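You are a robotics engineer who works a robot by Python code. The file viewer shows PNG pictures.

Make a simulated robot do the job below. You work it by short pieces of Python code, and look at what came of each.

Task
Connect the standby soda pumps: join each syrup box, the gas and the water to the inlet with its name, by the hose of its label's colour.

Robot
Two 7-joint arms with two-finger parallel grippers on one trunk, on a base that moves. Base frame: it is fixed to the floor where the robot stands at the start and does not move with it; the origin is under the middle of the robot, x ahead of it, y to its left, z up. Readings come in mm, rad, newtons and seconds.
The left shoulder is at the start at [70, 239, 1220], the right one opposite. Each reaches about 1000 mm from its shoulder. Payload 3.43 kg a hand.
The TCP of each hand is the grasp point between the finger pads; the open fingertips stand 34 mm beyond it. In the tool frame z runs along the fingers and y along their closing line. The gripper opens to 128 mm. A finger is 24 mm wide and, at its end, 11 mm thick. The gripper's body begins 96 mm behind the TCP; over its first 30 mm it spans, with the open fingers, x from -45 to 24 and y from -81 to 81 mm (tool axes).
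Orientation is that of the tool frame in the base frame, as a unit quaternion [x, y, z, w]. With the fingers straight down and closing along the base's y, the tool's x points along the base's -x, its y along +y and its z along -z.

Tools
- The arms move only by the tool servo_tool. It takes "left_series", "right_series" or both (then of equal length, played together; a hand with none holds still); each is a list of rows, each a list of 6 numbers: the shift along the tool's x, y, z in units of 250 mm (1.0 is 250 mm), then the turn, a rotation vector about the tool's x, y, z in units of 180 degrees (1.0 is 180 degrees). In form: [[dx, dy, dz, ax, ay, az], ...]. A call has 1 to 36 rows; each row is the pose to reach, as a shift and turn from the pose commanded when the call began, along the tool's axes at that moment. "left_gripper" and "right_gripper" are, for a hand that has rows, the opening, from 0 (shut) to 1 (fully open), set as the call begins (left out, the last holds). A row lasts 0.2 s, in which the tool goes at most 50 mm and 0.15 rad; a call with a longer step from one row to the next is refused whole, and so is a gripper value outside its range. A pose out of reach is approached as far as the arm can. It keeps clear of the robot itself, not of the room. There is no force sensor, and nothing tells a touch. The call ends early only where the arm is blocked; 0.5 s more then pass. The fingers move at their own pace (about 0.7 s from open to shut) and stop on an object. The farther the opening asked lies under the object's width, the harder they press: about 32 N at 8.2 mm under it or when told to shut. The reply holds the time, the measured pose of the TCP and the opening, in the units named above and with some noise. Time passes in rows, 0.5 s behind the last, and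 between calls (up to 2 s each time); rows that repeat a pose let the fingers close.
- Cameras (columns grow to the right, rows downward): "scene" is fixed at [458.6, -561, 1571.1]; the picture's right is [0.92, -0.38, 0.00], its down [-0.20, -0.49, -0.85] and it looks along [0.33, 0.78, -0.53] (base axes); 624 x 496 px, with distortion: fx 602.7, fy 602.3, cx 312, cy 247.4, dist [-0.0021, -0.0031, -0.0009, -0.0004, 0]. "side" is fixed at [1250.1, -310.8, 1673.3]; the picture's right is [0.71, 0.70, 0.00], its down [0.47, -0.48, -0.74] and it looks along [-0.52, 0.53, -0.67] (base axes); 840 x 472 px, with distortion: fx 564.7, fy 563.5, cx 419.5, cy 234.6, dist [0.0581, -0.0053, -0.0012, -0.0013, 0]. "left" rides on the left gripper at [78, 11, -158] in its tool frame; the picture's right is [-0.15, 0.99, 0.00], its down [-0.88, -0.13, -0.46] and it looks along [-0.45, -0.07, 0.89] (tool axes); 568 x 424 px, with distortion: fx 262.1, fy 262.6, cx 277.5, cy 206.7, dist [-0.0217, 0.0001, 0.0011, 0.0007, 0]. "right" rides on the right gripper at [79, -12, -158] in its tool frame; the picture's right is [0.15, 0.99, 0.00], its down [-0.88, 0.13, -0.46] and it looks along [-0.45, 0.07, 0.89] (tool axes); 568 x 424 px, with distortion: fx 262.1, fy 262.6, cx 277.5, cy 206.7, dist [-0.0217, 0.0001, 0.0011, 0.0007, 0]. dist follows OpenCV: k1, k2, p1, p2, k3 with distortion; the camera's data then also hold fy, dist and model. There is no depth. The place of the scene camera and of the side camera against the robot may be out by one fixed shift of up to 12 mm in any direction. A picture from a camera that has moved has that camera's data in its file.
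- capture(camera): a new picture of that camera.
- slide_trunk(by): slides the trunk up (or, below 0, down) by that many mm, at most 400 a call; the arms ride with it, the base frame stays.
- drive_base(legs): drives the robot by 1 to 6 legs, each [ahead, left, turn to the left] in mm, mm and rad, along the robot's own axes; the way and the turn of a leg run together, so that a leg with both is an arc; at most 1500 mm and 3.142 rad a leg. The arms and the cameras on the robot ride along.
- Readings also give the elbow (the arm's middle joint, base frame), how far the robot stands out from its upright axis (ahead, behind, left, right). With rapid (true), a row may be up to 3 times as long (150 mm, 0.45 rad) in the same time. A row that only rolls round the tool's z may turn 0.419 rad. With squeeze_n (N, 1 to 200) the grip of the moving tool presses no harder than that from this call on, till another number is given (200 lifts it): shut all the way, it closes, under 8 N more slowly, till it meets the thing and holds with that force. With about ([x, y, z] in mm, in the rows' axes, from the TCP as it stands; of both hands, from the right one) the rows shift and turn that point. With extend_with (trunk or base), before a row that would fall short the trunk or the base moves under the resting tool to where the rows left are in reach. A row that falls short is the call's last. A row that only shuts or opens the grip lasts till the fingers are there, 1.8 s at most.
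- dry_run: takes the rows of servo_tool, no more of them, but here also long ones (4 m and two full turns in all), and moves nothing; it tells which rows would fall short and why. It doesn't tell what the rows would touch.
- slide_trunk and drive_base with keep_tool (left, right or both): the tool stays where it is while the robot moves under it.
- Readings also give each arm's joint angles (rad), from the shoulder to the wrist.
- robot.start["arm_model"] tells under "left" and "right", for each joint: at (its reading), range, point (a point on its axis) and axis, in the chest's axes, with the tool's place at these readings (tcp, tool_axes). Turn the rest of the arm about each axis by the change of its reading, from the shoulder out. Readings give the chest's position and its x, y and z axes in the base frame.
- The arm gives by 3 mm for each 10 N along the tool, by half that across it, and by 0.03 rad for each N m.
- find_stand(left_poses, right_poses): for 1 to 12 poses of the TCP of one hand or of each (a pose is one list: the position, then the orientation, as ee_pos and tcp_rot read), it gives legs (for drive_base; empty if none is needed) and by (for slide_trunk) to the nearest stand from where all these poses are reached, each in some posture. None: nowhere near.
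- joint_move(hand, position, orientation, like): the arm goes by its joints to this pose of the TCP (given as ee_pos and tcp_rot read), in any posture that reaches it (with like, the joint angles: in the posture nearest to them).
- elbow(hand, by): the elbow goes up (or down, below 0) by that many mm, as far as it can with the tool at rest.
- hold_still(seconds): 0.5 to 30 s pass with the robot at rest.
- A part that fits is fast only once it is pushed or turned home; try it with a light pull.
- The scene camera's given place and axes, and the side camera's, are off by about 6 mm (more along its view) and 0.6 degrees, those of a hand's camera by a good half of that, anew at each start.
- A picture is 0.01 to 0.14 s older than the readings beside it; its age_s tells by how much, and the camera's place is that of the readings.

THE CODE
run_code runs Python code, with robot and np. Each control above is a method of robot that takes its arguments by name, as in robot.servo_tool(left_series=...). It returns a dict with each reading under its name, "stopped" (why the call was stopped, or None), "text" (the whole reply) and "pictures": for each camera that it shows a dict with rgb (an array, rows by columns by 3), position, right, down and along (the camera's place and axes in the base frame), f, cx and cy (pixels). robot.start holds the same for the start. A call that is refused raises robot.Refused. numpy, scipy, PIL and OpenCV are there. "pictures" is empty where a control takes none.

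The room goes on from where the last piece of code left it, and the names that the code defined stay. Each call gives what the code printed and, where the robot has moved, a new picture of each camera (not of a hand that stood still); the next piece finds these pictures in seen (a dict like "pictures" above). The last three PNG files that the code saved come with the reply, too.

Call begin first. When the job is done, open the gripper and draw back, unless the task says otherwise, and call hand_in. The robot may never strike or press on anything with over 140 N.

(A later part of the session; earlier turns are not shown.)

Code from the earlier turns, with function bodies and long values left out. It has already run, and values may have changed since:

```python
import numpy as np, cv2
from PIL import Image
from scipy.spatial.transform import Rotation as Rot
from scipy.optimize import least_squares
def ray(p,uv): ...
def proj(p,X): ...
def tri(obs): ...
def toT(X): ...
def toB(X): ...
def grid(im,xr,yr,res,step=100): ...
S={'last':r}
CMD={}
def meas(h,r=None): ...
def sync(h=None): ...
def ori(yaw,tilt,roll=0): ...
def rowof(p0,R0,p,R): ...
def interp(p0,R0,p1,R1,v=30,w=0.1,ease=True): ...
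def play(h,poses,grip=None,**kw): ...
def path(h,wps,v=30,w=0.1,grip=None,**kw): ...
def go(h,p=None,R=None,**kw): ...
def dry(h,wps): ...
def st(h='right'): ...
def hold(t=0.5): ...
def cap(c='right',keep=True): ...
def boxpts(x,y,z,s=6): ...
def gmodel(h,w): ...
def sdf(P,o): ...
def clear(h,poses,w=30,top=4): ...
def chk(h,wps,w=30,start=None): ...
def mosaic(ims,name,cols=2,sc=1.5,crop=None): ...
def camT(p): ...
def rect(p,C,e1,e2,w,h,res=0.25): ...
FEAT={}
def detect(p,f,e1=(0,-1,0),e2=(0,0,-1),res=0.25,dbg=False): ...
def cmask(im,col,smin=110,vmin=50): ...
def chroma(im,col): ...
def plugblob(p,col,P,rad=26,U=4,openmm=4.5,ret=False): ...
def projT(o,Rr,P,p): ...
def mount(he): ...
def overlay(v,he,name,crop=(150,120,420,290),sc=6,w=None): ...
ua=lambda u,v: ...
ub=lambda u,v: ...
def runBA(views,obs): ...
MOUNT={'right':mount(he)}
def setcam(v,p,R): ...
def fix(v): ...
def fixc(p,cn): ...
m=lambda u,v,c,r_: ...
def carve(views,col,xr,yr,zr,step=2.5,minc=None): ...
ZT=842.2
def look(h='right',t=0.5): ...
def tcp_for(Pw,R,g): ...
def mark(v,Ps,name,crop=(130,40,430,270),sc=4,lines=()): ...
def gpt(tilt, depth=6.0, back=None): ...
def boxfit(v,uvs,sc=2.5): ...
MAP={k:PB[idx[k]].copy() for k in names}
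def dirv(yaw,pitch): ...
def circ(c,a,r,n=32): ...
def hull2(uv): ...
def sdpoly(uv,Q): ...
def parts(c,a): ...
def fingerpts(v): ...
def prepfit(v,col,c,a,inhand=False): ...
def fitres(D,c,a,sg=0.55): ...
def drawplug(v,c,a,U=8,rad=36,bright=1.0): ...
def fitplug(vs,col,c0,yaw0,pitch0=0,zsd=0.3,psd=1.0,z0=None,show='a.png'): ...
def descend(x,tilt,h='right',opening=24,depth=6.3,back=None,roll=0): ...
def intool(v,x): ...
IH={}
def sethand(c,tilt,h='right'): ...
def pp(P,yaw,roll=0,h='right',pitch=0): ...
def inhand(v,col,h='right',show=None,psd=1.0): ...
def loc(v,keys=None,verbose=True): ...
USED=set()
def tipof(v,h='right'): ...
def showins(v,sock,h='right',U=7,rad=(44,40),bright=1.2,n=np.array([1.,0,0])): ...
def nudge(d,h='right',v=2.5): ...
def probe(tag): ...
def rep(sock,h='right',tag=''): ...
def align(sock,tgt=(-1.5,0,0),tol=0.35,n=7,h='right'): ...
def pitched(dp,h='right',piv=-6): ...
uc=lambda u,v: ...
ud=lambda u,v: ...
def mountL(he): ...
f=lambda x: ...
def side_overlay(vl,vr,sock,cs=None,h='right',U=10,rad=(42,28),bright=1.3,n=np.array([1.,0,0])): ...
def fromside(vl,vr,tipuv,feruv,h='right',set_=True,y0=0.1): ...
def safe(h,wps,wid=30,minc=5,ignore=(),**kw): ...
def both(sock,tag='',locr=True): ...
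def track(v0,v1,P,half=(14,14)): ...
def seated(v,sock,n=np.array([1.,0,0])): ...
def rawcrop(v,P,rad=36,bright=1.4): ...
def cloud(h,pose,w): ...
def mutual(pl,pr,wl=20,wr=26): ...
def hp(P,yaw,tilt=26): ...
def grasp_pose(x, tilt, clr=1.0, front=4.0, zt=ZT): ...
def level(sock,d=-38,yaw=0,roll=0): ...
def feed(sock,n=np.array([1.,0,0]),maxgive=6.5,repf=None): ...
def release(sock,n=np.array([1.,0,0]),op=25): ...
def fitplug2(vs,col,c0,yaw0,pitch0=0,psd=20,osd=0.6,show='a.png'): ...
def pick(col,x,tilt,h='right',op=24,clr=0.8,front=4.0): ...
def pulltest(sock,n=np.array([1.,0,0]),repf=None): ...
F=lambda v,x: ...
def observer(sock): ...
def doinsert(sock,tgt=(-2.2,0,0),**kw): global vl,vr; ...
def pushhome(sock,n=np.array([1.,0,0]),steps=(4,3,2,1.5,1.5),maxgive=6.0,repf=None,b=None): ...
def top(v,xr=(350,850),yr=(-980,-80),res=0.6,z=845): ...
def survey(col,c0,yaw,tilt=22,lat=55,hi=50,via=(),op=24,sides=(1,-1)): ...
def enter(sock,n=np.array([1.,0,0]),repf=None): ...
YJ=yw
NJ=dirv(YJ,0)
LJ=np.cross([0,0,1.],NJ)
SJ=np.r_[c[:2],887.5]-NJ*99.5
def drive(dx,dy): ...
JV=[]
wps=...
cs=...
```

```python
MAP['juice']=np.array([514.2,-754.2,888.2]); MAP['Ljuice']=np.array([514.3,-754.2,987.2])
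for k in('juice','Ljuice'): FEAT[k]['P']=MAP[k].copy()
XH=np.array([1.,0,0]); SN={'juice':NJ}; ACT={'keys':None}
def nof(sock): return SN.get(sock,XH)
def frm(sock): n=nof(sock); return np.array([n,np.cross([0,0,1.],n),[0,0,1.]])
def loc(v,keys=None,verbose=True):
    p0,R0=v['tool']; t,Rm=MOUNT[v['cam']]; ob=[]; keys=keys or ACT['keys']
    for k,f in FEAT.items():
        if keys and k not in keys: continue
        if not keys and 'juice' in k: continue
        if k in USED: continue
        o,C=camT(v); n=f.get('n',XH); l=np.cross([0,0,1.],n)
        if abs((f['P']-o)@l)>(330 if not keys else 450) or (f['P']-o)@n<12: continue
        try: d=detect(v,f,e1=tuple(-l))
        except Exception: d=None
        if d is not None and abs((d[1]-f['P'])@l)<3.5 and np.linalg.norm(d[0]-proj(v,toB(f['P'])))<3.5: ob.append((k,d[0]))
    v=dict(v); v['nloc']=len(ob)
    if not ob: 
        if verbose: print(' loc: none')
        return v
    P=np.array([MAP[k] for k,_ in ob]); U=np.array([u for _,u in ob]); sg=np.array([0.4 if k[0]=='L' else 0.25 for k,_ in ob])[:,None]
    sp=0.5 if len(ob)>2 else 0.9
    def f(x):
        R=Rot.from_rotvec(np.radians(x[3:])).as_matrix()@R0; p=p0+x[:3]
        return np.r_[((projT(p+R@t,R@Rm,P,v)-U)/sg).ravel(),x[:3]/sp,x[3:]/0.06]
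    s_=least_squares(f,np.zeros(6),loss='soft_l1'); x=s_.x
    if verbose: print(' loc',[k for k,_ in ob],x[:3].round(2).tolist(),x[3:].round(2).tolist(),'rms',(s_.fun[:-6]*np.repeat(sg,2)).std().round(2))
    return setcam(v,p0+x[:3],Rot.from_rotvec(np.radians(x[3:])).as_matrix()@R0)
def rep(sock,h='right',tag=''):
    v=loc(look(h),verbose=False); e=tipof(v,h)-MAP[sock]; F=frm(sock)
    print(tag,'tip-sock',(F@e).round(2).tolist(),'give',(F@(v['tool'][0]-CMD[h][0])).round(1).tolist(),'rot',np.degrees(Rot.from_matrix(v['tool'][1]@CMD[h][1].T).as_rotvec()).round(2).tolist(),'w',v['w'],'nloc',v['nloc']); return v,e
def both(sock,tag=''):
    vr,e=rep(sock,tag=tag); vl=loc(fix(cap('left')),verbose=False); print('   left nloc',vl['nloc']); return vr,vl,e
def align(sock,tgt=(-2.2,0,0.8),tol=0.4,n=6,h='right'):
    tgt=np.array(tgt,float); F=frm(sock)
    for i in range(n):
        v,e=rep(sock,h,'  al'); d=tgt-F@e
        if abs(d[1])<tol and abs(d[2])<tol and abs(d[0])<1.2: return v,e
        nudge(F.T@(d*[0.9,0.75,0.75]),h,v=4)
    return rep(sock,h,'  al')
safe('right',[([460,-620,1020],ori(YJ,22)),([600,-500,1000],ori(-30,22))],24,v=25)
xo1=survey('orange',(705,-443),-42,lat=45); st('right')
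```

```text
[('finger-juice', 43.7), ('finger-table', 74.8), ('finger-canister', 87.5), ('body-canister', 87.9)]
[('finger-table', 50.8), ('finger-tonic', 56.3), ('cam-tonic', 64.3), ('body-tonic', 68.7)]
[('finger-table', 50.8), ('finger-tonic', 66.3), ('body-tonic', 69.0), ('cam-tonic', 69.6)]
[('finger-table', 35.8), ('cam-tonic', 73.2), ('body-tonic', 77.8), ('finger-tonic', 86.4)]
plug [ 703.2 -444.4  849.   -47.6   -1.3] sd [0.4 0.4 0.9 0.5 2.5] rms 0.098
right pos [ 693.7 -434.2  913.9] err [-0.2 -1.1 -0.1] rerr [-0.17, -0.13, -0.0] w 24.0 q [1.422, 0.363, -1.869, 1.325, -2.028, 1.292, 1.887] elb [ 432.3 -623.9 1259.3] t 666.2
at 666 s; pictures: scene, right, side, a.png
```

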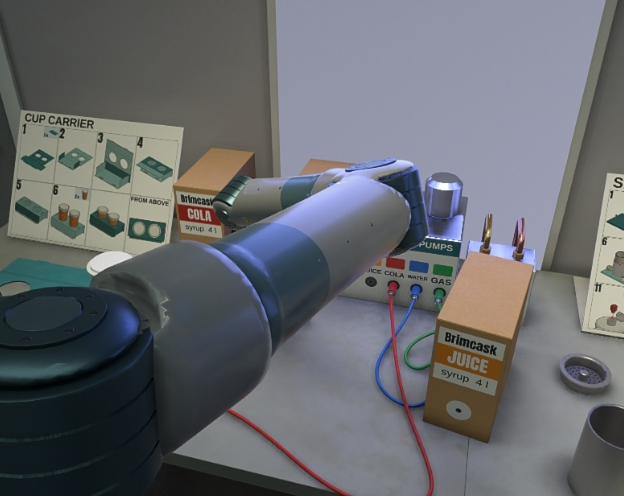

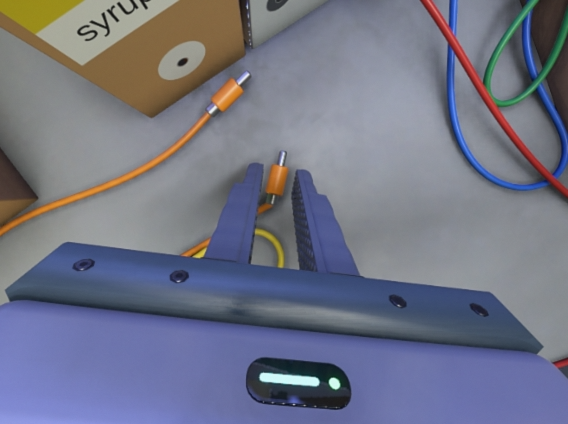

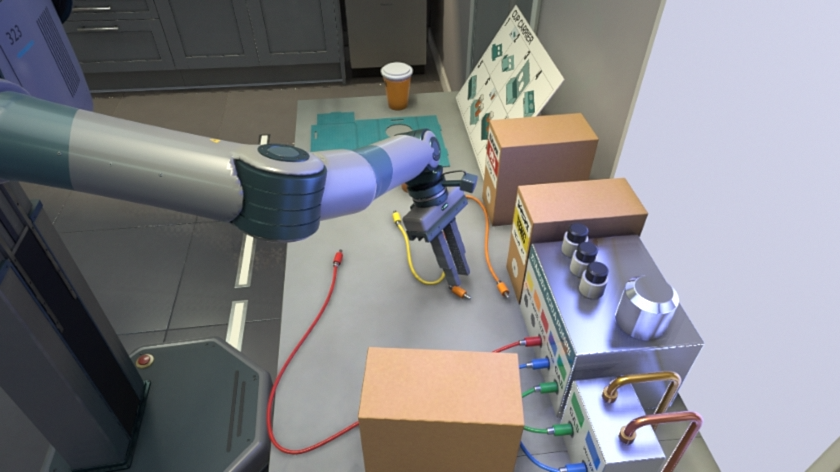

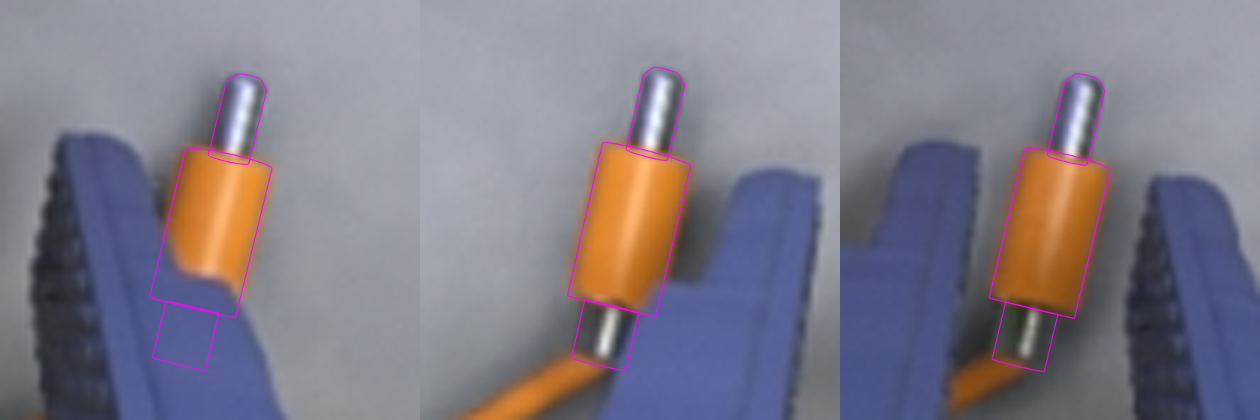

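```python
x=xo1.copy(); x[2]=ZT+7.3; x[4]=0
x2=pick('orange',x,22,clr=-1.2,front=4.5)
st('right'); print(IH)
```

```text
[('finger-table', 13.3), ('cam-tonic', 64.1), ('body-tonic', 71.2), ('finger-tonic', 86.6)]
plug [ 703.9 -444.4  849.5  -47.8   -0. ] rms 0.138
plug [ 703.1 -444.3  849.5  -47.3   -0. ] rms 0.153
 before close [ 3.7  0.2 32.3] want [ 3.9  0.  31.3]
plug [ 703.4 -444.4  849.5  -47.8   -0. ] rms 0.146
 closed [ 3.5  0.3 32.3] w 14.3
right pos [ 693.6 -432.4  877.9] err [ 0.1 -0.4  1.3] rerr [-0.15, 0.08, -0.07] w 14.3 q [1.361, 0.318, -1.866, 1.225, -2.037, 1.285, 1.95] elb [ 431.7 -605.1 1233.4] t 672.5
{'right': {'c': array([ 3.5,  0.1, 32.3]), 'a': array([0.9, 0. , 0.4]), 'tilt': 22}}
at 673 s; pictures: scene, right, side, a.png
```

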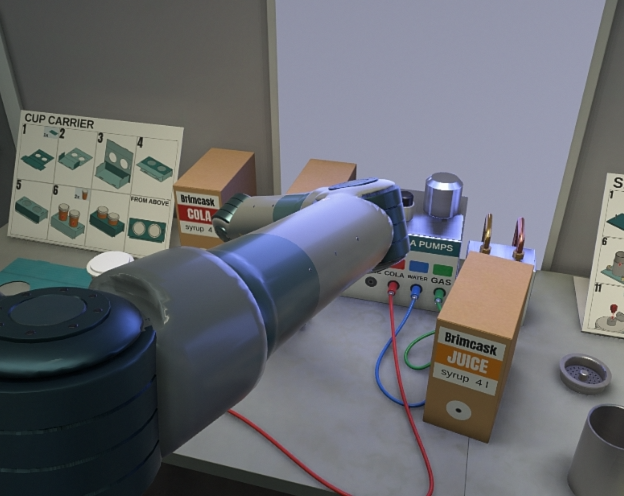

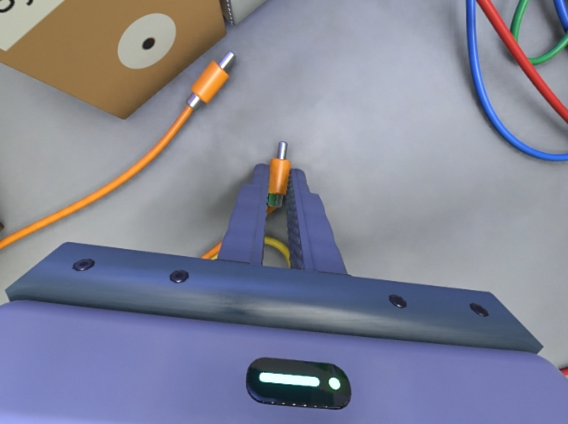

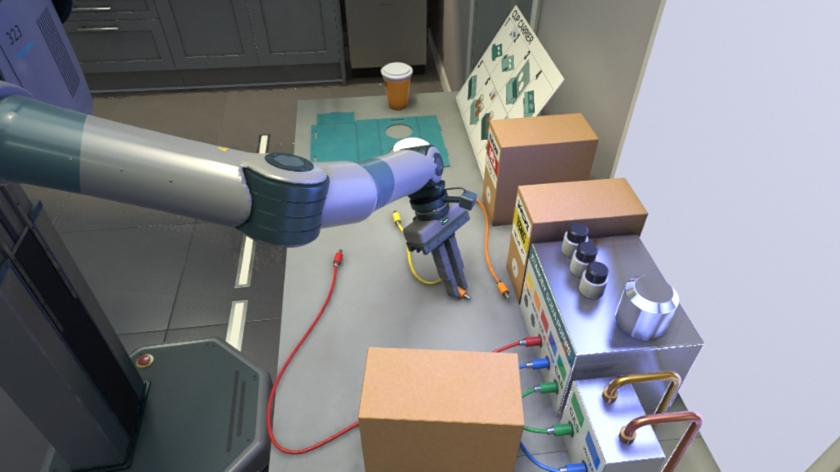

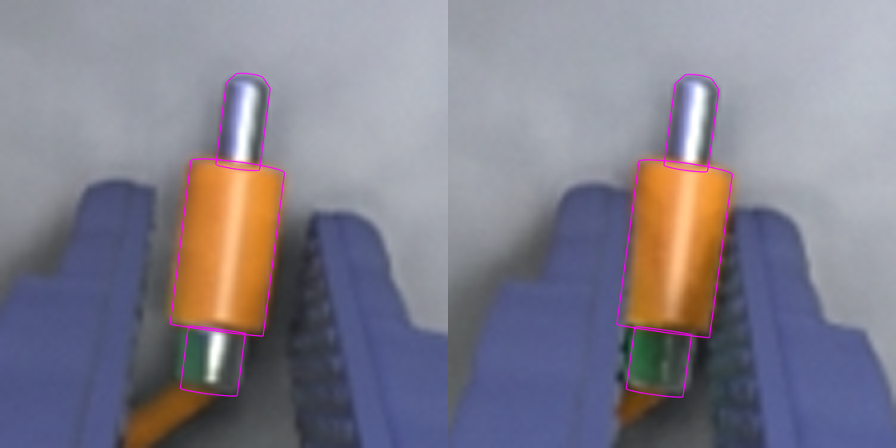

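```python
safe('right',[pp([703,-448,890],-47),pp([695,-520,940],-50),pp([640,-590,950],-50)],15,ignore=('finger-table',),v=16,w=0.07)
sd1=fixc(cap('side'),'side')
safe('right',[pp([520,-600,940],-50),pp([430,-640,925],-45),pp([405,-720,905],-30),pp([425,-738,892],YJ)],15,v=16,w=0.07)
sd2=fixc(cap('side'),'side'); st('right')
mosaic([sd1['rgb'],sd2['rgb']],'a.png',2,2.5,(250,170,600,472))
```

```text
[('finger-table', 12.4), ('cam-tonic', 64.1), ('body-tonic', 71.1), ('finger-tonic', 90.6)]
[('finger-table', 42.4), ('cam-juice', 77.4), ('finger-juice', 81.8), ('body-juice', 84.0)]
right pos [ 409.7 -735.   920.8] err [-0.2  0.2  0.2] rerr [-0.29, 0.1, 0.01] w 14.2 q [1.459, 1.442, -2.079, 2.215, -2.405, 0.958, 1.302] elb [ 114.2 -932.6 1306.3] t 687.1
at 687 s; pictures: scene, right, side, a.png
```

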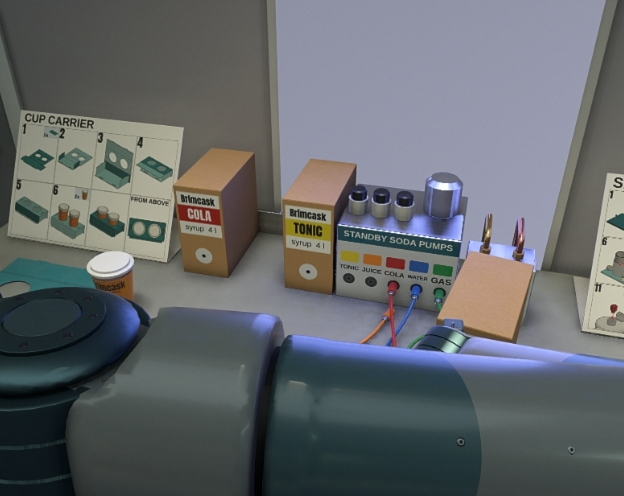

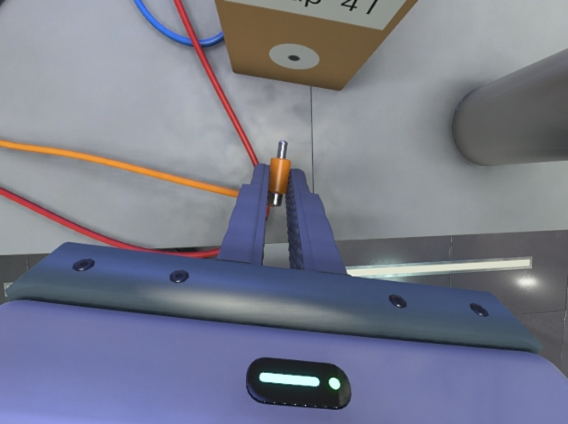

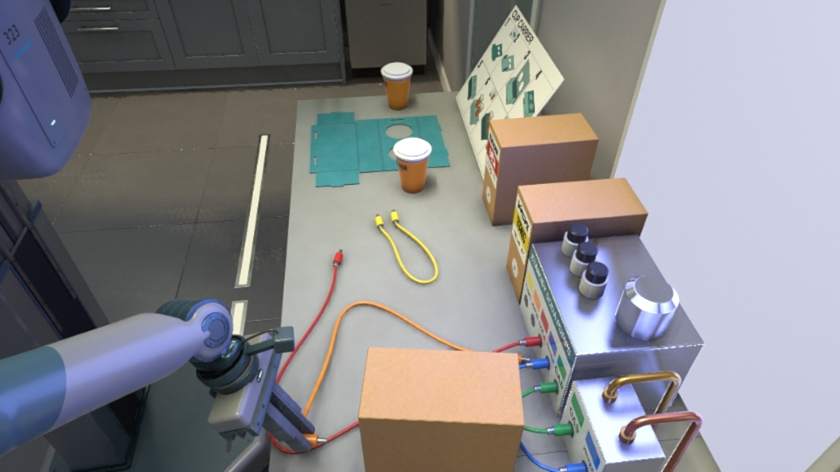

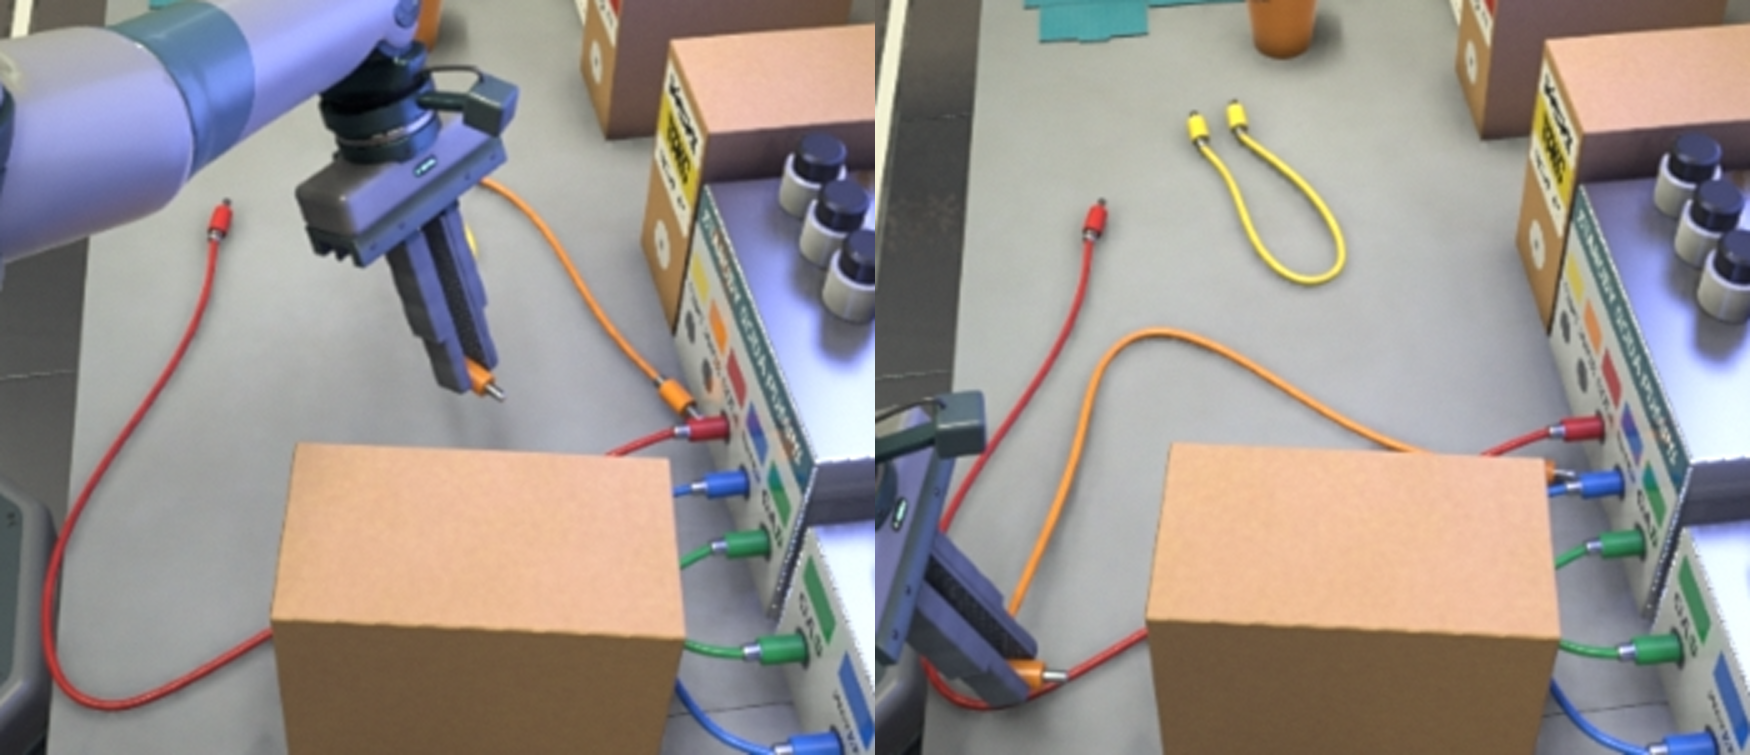

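```python
ACT['keys']=('juice','Ljuice')
safe('right',[pp(MAP['juice']-NJ*39,YJ)],15,v=10,w=0.07)
pl=(MAP['juice']-NJ*112+LJ*200+[0,0,77],ori(-72+YJ,52))
wl=[([480,0,1200],ori(-80,32)),([450,-300,1100],ori(-80,38)),pl]
print([mutual(w_,CMD['right'],22,15) for w_ in wl]); safe('left',wl,22); st('left')
vr,vl,e=both('juice')
Image.fromarray(side_overlay(vl,vr,'juice',n=NJ)).save('a.png'); Image.fromarray(showins(vr,'juice',n=NJ)).save('b.png')
```

```text
[('finger-juice', 30.6), ('finger-table', 38.6), ('cam-juice', 44.7), ('body-juice', 68.2)]
[640.0, 324.6, 87.6]
[('finger-table', 92.6), ('finger-juice', 146.2), ('body-table', 146.6), ('finger-cup', 191.8)]
left pos [ 438.5 -536.7  964.4] err [-1.   0.7 -0.8] rerr [0.13, 0.04, 0.11] w 21.9 q [1.246, 0.08, -1.794, 1.714, -2.321, 0.525, 0.489] elb [ 411.1  -20.1 1186.9] t 699.4
 tip-sock [-12.55, -1.66, 1.11] give [-0.9, -1.7, 1.0] rot [-0.03, -0.15, 0.06] w 14.2 nloc 2
   left nloc 0
at 700 s; pictures: scene, right, left, side, a.png, b.png
```

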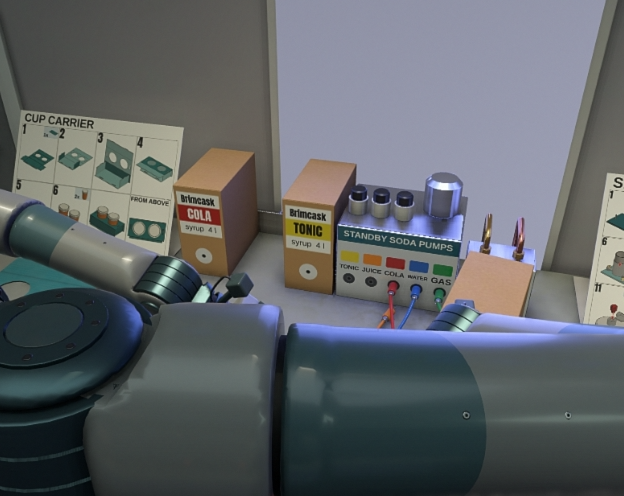

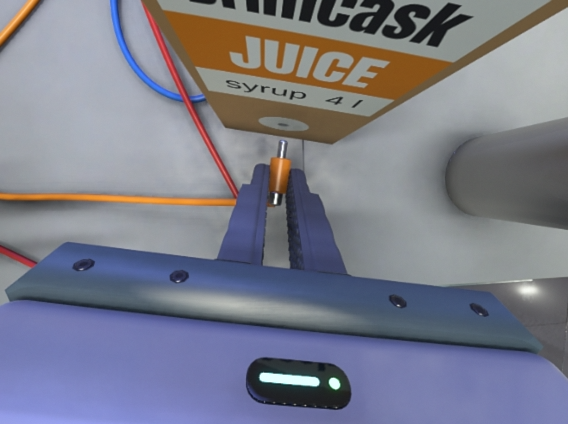

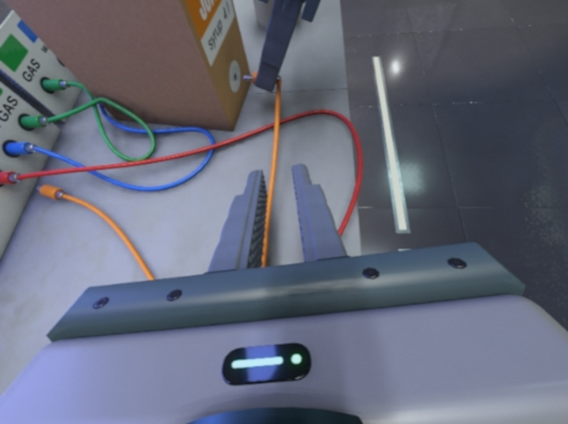

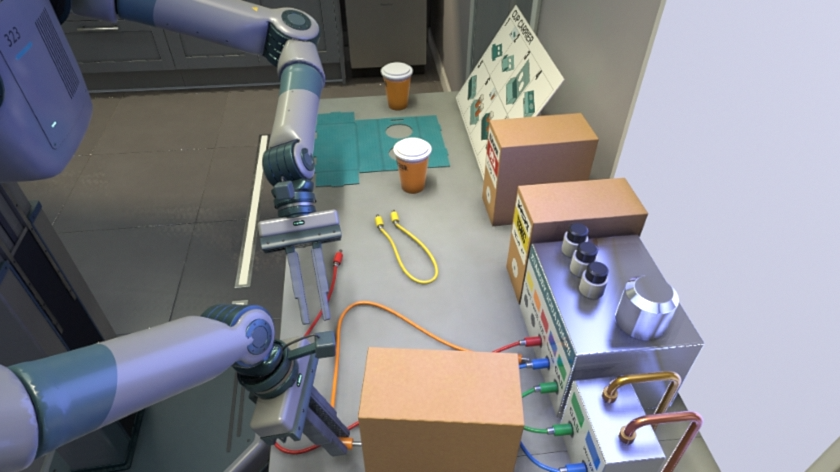

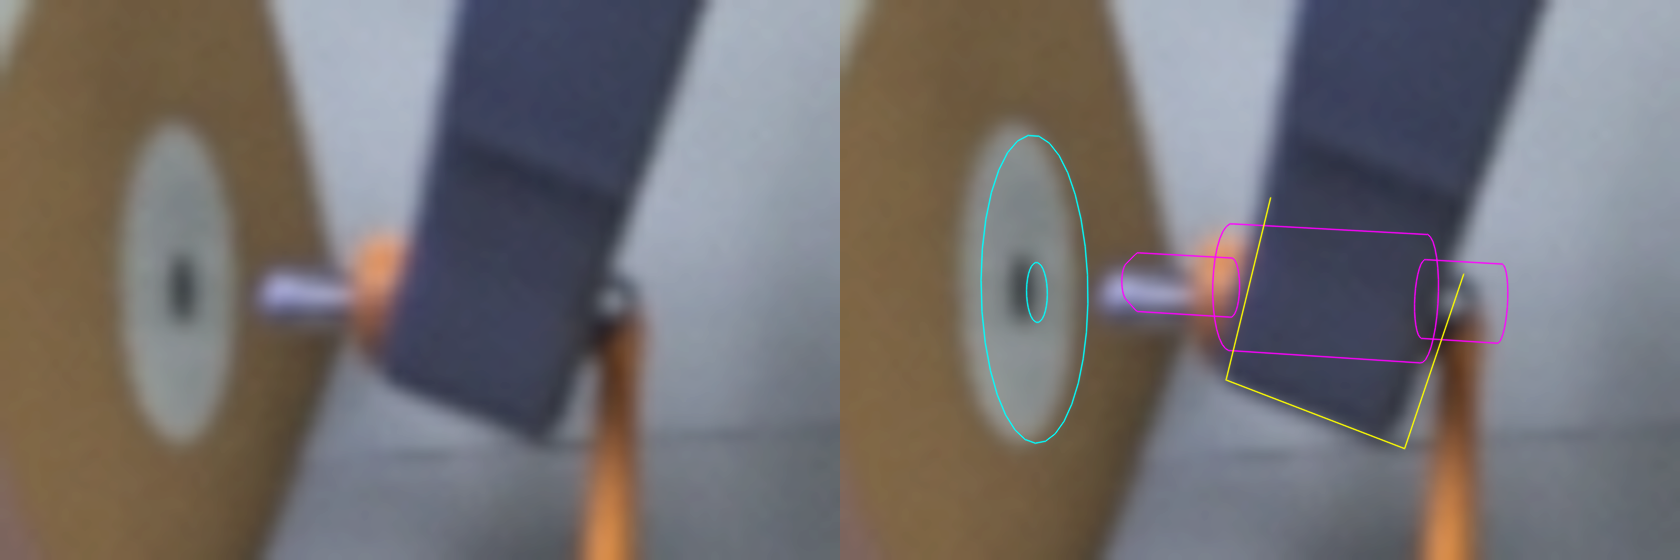

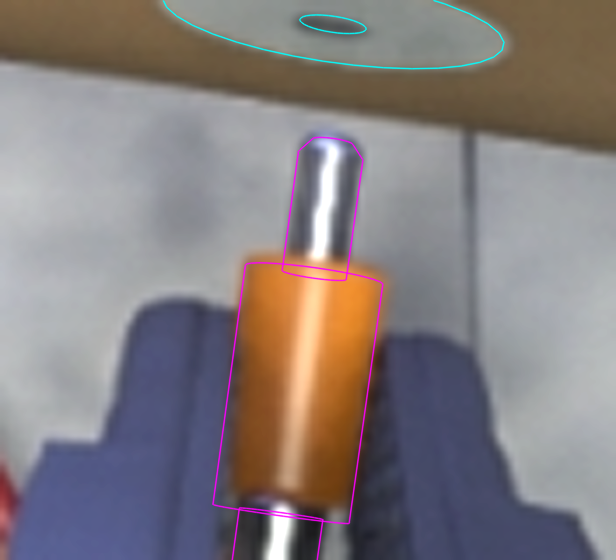

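```python
def locpt(v,uv10,P):
    u0,v0,U=S['so']; uv=((uv10[0]+.5)/U-.5+u0,(uv10[1]+.5)/U-.5+v0); o,d=ray(v,uv); o=toT(o); d=toT(d); d/=np.linalg.norm(d)
    Q=o+d*((P-o)@d); sh=P-Q; print(' shift',sh.round(2)); p,R=v['tool']; S['lsh']=sh; return setcam(v,p+sh,R)
vl=locpt(vl,(181,289),MAP['juice'])
fromside(vl,vr,(257,297),(637,311))
Image.fromarray(side_overlay(vl,vr,'juice',n=NJ)).save('a.png'); Image.fromarray(showins(vr,'juice',n=NJ)).save('b.png')
print(frm('juice')@(tipof(vr)-MAP['juice']))
```

```text
shift [-1.9 -0.1 -0.7]
tip [30.3  0.1 46.5] fer [-17.5   0.1  25.7] L 52.1 tilt 23.5 c [ 4.4  0.1 35.2]
[-10.6  -1.7  -2. ]
at 700 s; pictures: a.png, b.png
```

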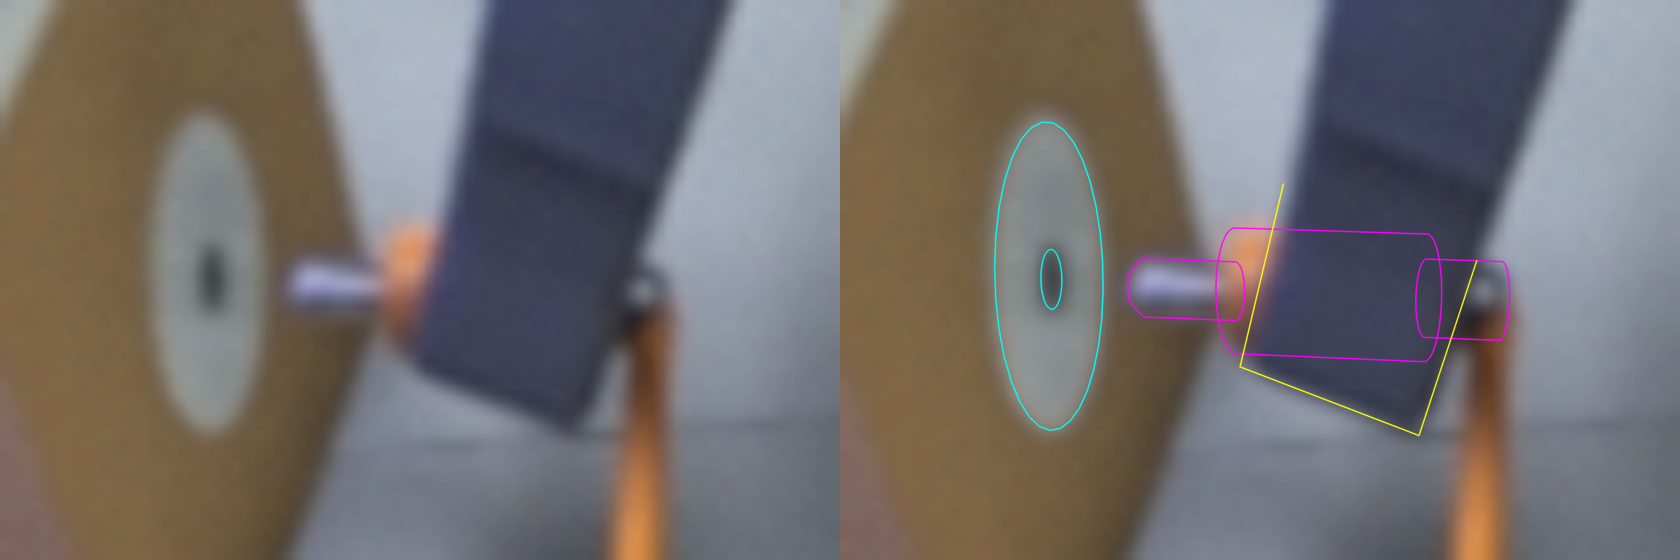

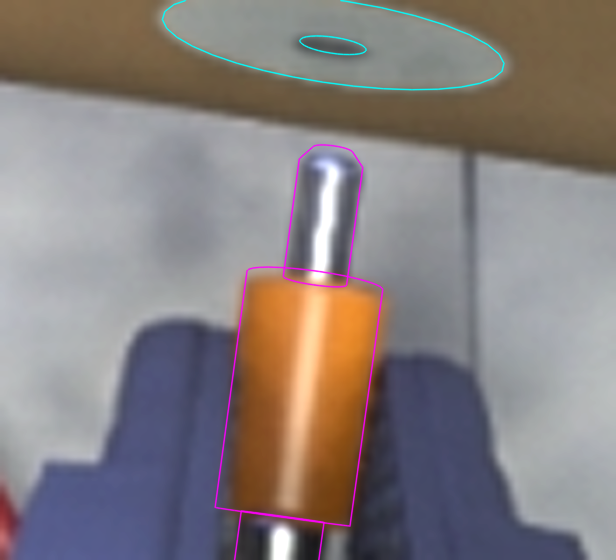

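```python
sethand(IH['right']['c']-IH['right']['a']*0.9,23.3)
B=vr['tool'][0]-CMD['right'][0]; p,R=pp(MAP['juice']-NJ*33-B+[0,0,0.4],YJ); go('right',p,R,v=4,w=0.04)
align('juice',(-2.5,0,0.5))
def bothj(tag=''):
    vr,e=rep('juice',tag=tag); vl=fix(cap('left')); vl=setcam(vl,vl['tool'][0]+S['lsh'],vl['tool'][1]); return vr,vl,e
vr,vl,e=bothj(); L0=vl
Image.fromarray(side_overlay(vl,vr,'juice',n=NJ)).save('a.png'); Image.fromarray(showins(vr,'juice',n=NJ)).save('b.png')
```

```text
al tip-sock [-5.97, 1.65, 1.05] give [-1.2, -0.2, 1.6] rot [-0.02, 0.0, 0.18] w 14.2 nloc 1
  al tip-sock [-2.65, 0.11, 1.06] give [-1.0, -0.6, 2.0] rot [0.07, -0.07, 0.24] w 14.2 nloc 1
  al tip-sock [-2.1, 0.37, 0.87] give [-0.6, -0.2, 2.3] rot [0.04, -0.02, 0.15] w 14.2 nloc 1
 tip-sock [-2.08, 0.38, 0.86] give [-0.6, -0.1, 2.3] rot [0.04, -0.02, 0.15] w 14.2 nloc 1
at 705 s; pictures: scene, right, side, a.png, b.png
```

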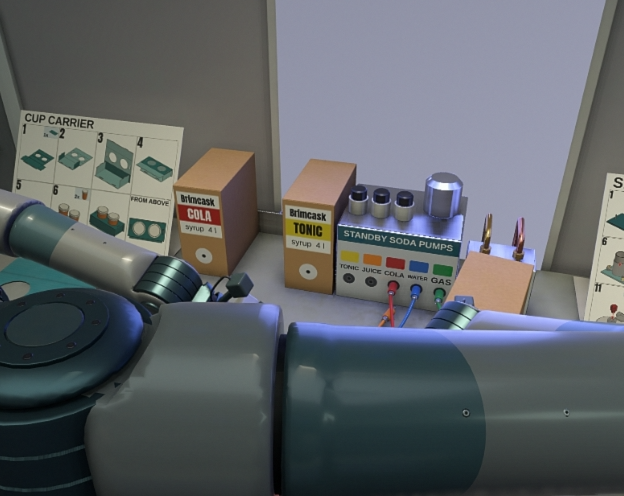

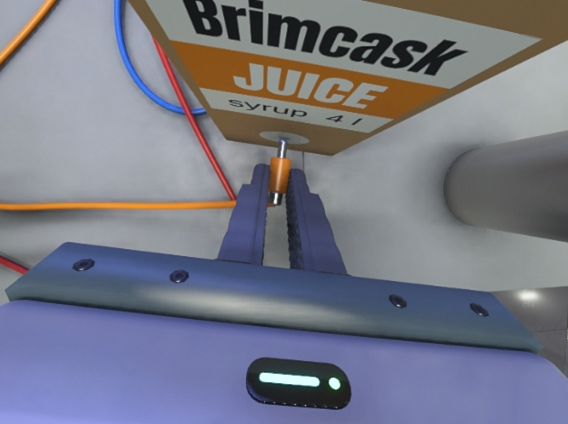

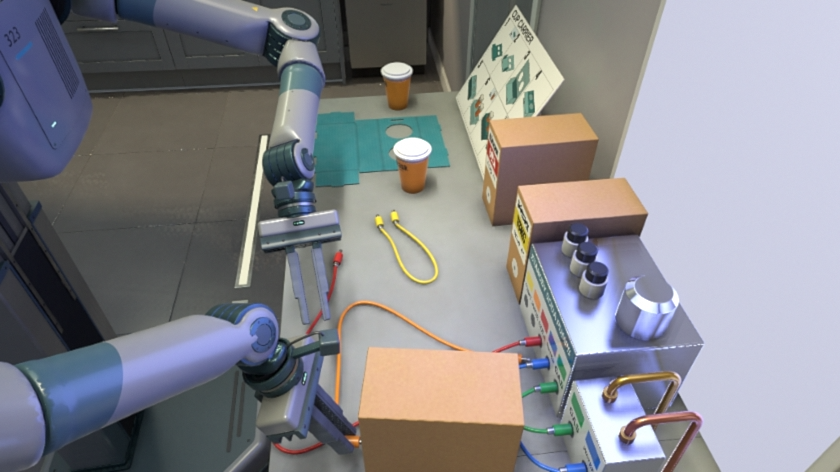

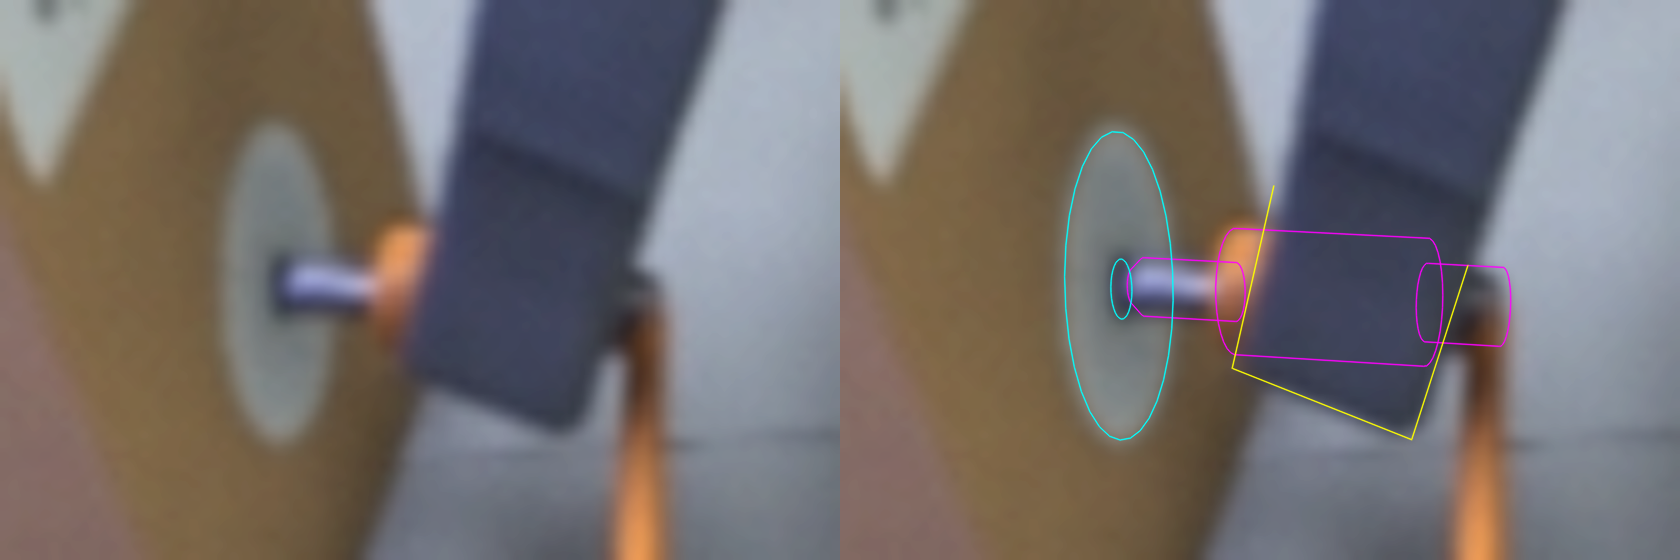

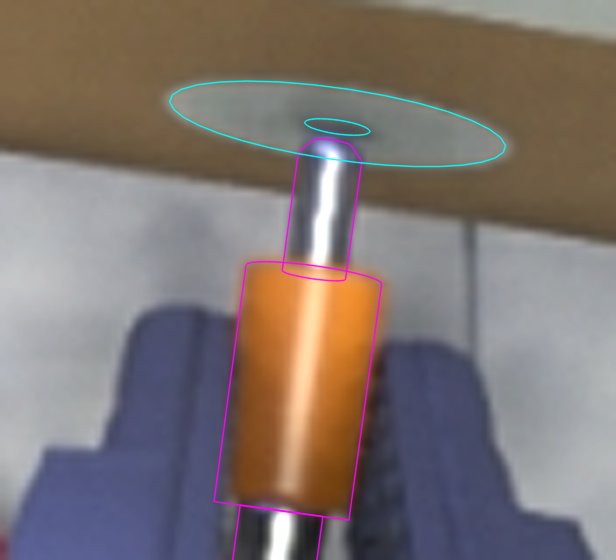

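```python
PJ=np.array([517.,-738,945])
def boxshift(l0,l1,P,n):
    d,m=track(l0,l1,P,(12,12)); return round(float(np.array(d)@n),1),m
def repj(sock,tag=''):
    v=look('right'); l=fix(cap('left',False)); l=setcam(l,L0['tool'][0],L0['tool'][1]); bs=boxshift(L0,l,PJ,NJ); F=frm(sock)
    v=setcam(v,v['tool'][0]+S['rsh'],v['tool'][1]); e=tipof(v)-MAP[sock]-NJ*bs[0]; S['bs']=bs[0]
    print(tag,'tip-sock',(F@e).round(2).tolist(),'give',(F@(v['tool'][0]-CMD['right'][0])).round(1).tolist(),'rot',np.degrees(Rot.from_matrix(v['tool'][1]@CMD['right'][1].T).as_rotvec()).round(2).tolist(),'w',v['w'],'box',bs); S['l']=l
    return v,e
sh=[]
for i in range(3):
    v=look('right'); sh.append(loc(v,verbose=False)['tool'][0]-v['tool'][0])
S['rsh']=np.mean(sh,0); print(np.array(sh))
r_=enter('juice',NJ,repj)
vr,e=repj('juice'); Image.fromarray(side_overlay(S['l'],vr,'juice',n=NJ)).save('a.png'); Image.fromarray(showins(vr,'juice',n=NJ)).save('b.png')
```

```text
[[-0.3  0.1 -0.1]
 [-0.2  0.2 -0.1]
 [-0.2  0.2 -0.1]]
start tip-sock [-2.07, 0.28, 0.85] give [-0.6, -0.2, 2.3] rot [0.04, -0.02, 0.15] w 14.2 box (0.0, 1.0)
entry tip-sock [2.74, -0.04, 0.31] give [-1.3, -0.6, 1.7] rot [0.06, -0.02, 0.18] w 14.2 box (-0.0, 1.0)
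in9 tip-sock [6.79, -0.41, -0.27] give [-3.1, -0.9, 1.3] rot [0.04, 0.2, 0.13] w 14.2 box (0.1, 0.99)
   give 2.5
 tip-sock [6.65, -0.37, -0.35] give [-3.0, -0.8, 1.2] rot [0.04, 0.2, 0.13] w 14.2 box (0.3, 0.99)
at 710 s; pictures: scene, right, side, a.png, b.png
```

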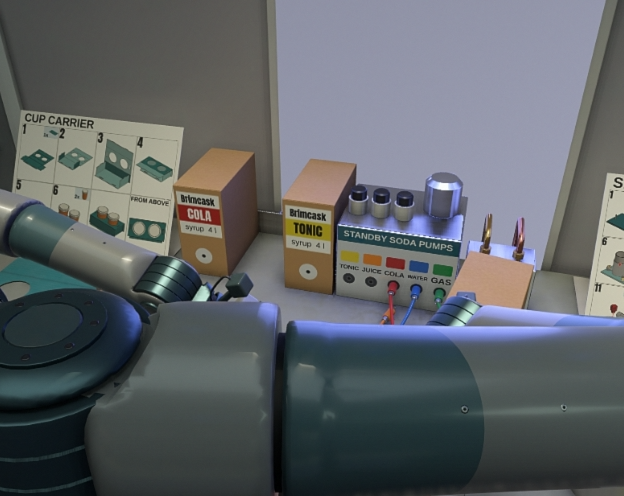

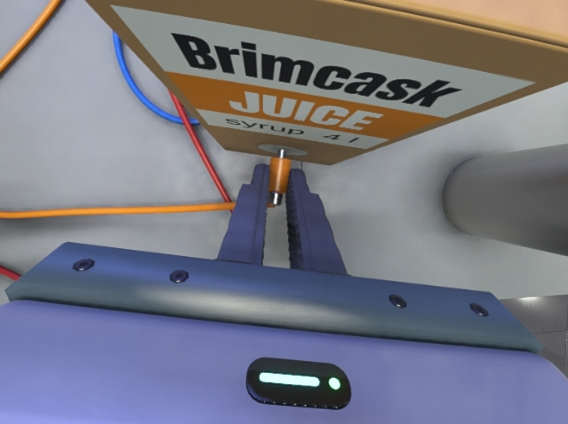

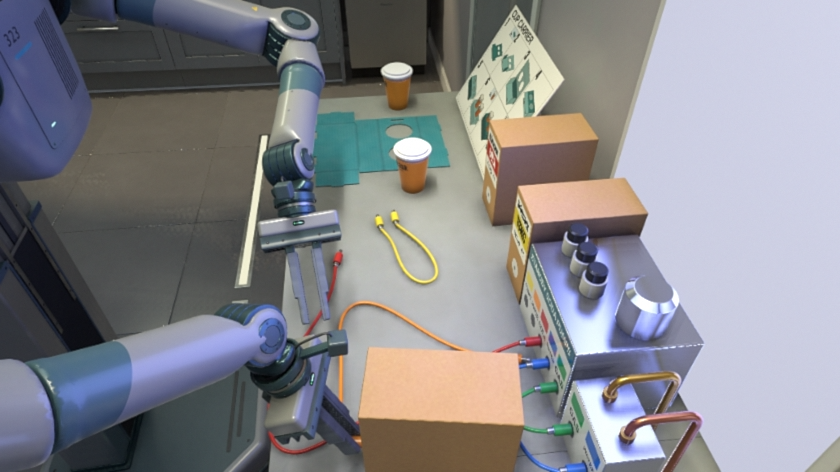

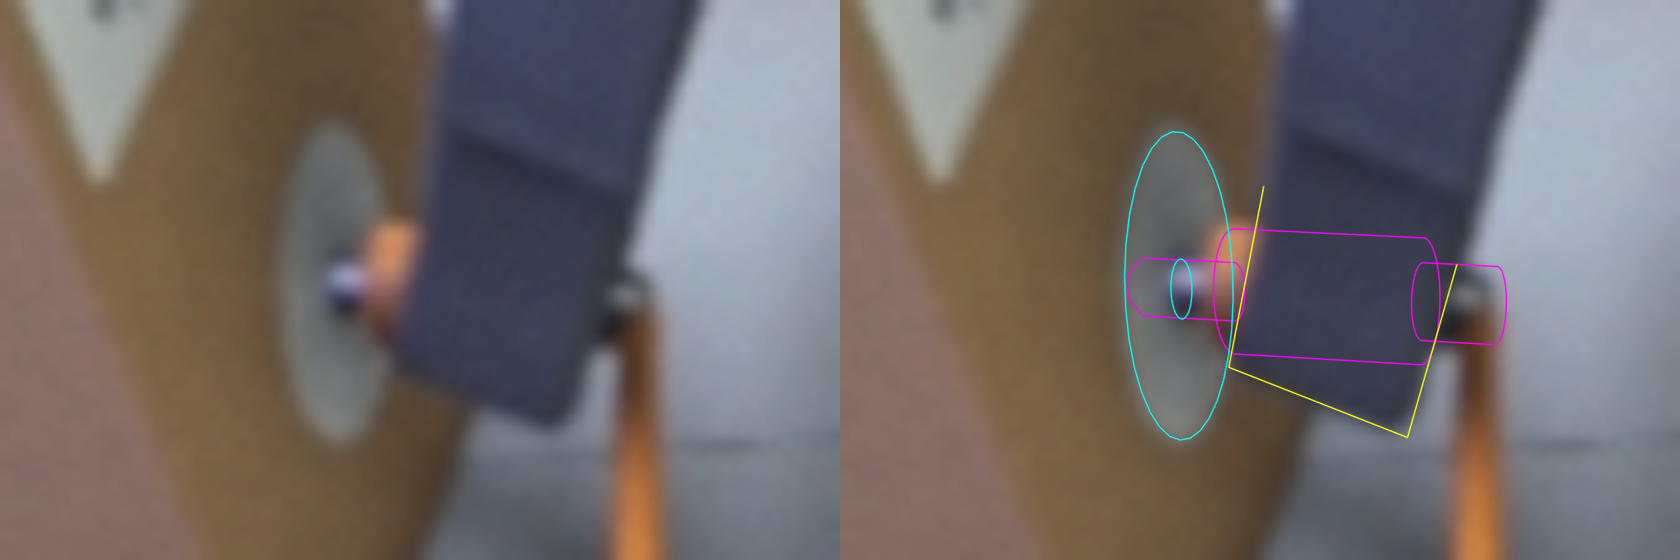

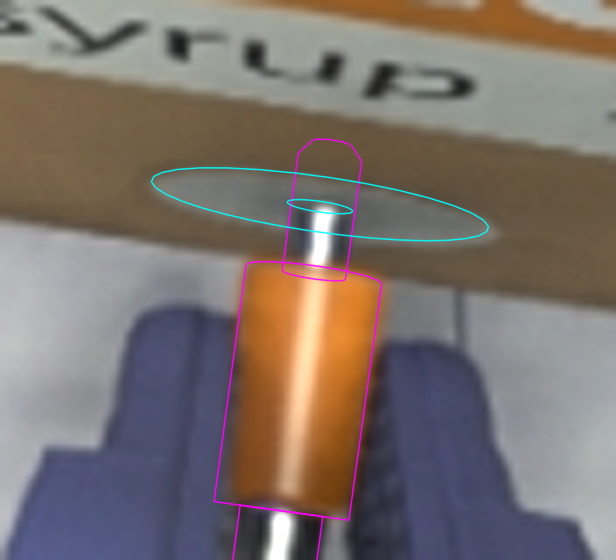

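```python
nudge([0,0,-0.6]-LJ*0.3,v=2)
for d in (3,2.5,2.5,2,1.5):
    nudge(NJ*d,v=2); v,e=repj('juice',tag='push'); gv=S['b']-(v['tool'][0]-CMD['right'][0])@NJ; print('   give',round(gv,1))
    if gv>5.8 or S['bs']>2.5 or (e@NJ>13.3 and gv>4): break
vr=v; Image.fromarray(side_overlay(S['l'],vr,'juice',n=NJ)).save('a.png'); Image.fromarray(showins(vr,'juice',n=NJ)).save('b.png')
```

```text
push tip-sock [8.11, 0.0, -1.3] give [-4.2, -0.2, 1.1] rot [0.13, 0.42, 0.09] w 14.2 box (0.5, 0.99)
   give 3.7
push tip-sock [9.21, 0.47, -1.56] give [-5.3, 0.2, 1.0] rot [0.29, 0.6, 0.08] w 14.3 box (0.7, 0.98)
   give 4.7
push tip-sock [9.56, -0.42, -1.38] give [-7.4, -0.8, 1.3] rot [0.37, 0.76, 0.25] w 14.3 box (0.7, 0.98)
   give 6.8
at 715 s; pictures: scene, right, side, a.png, b.png
```

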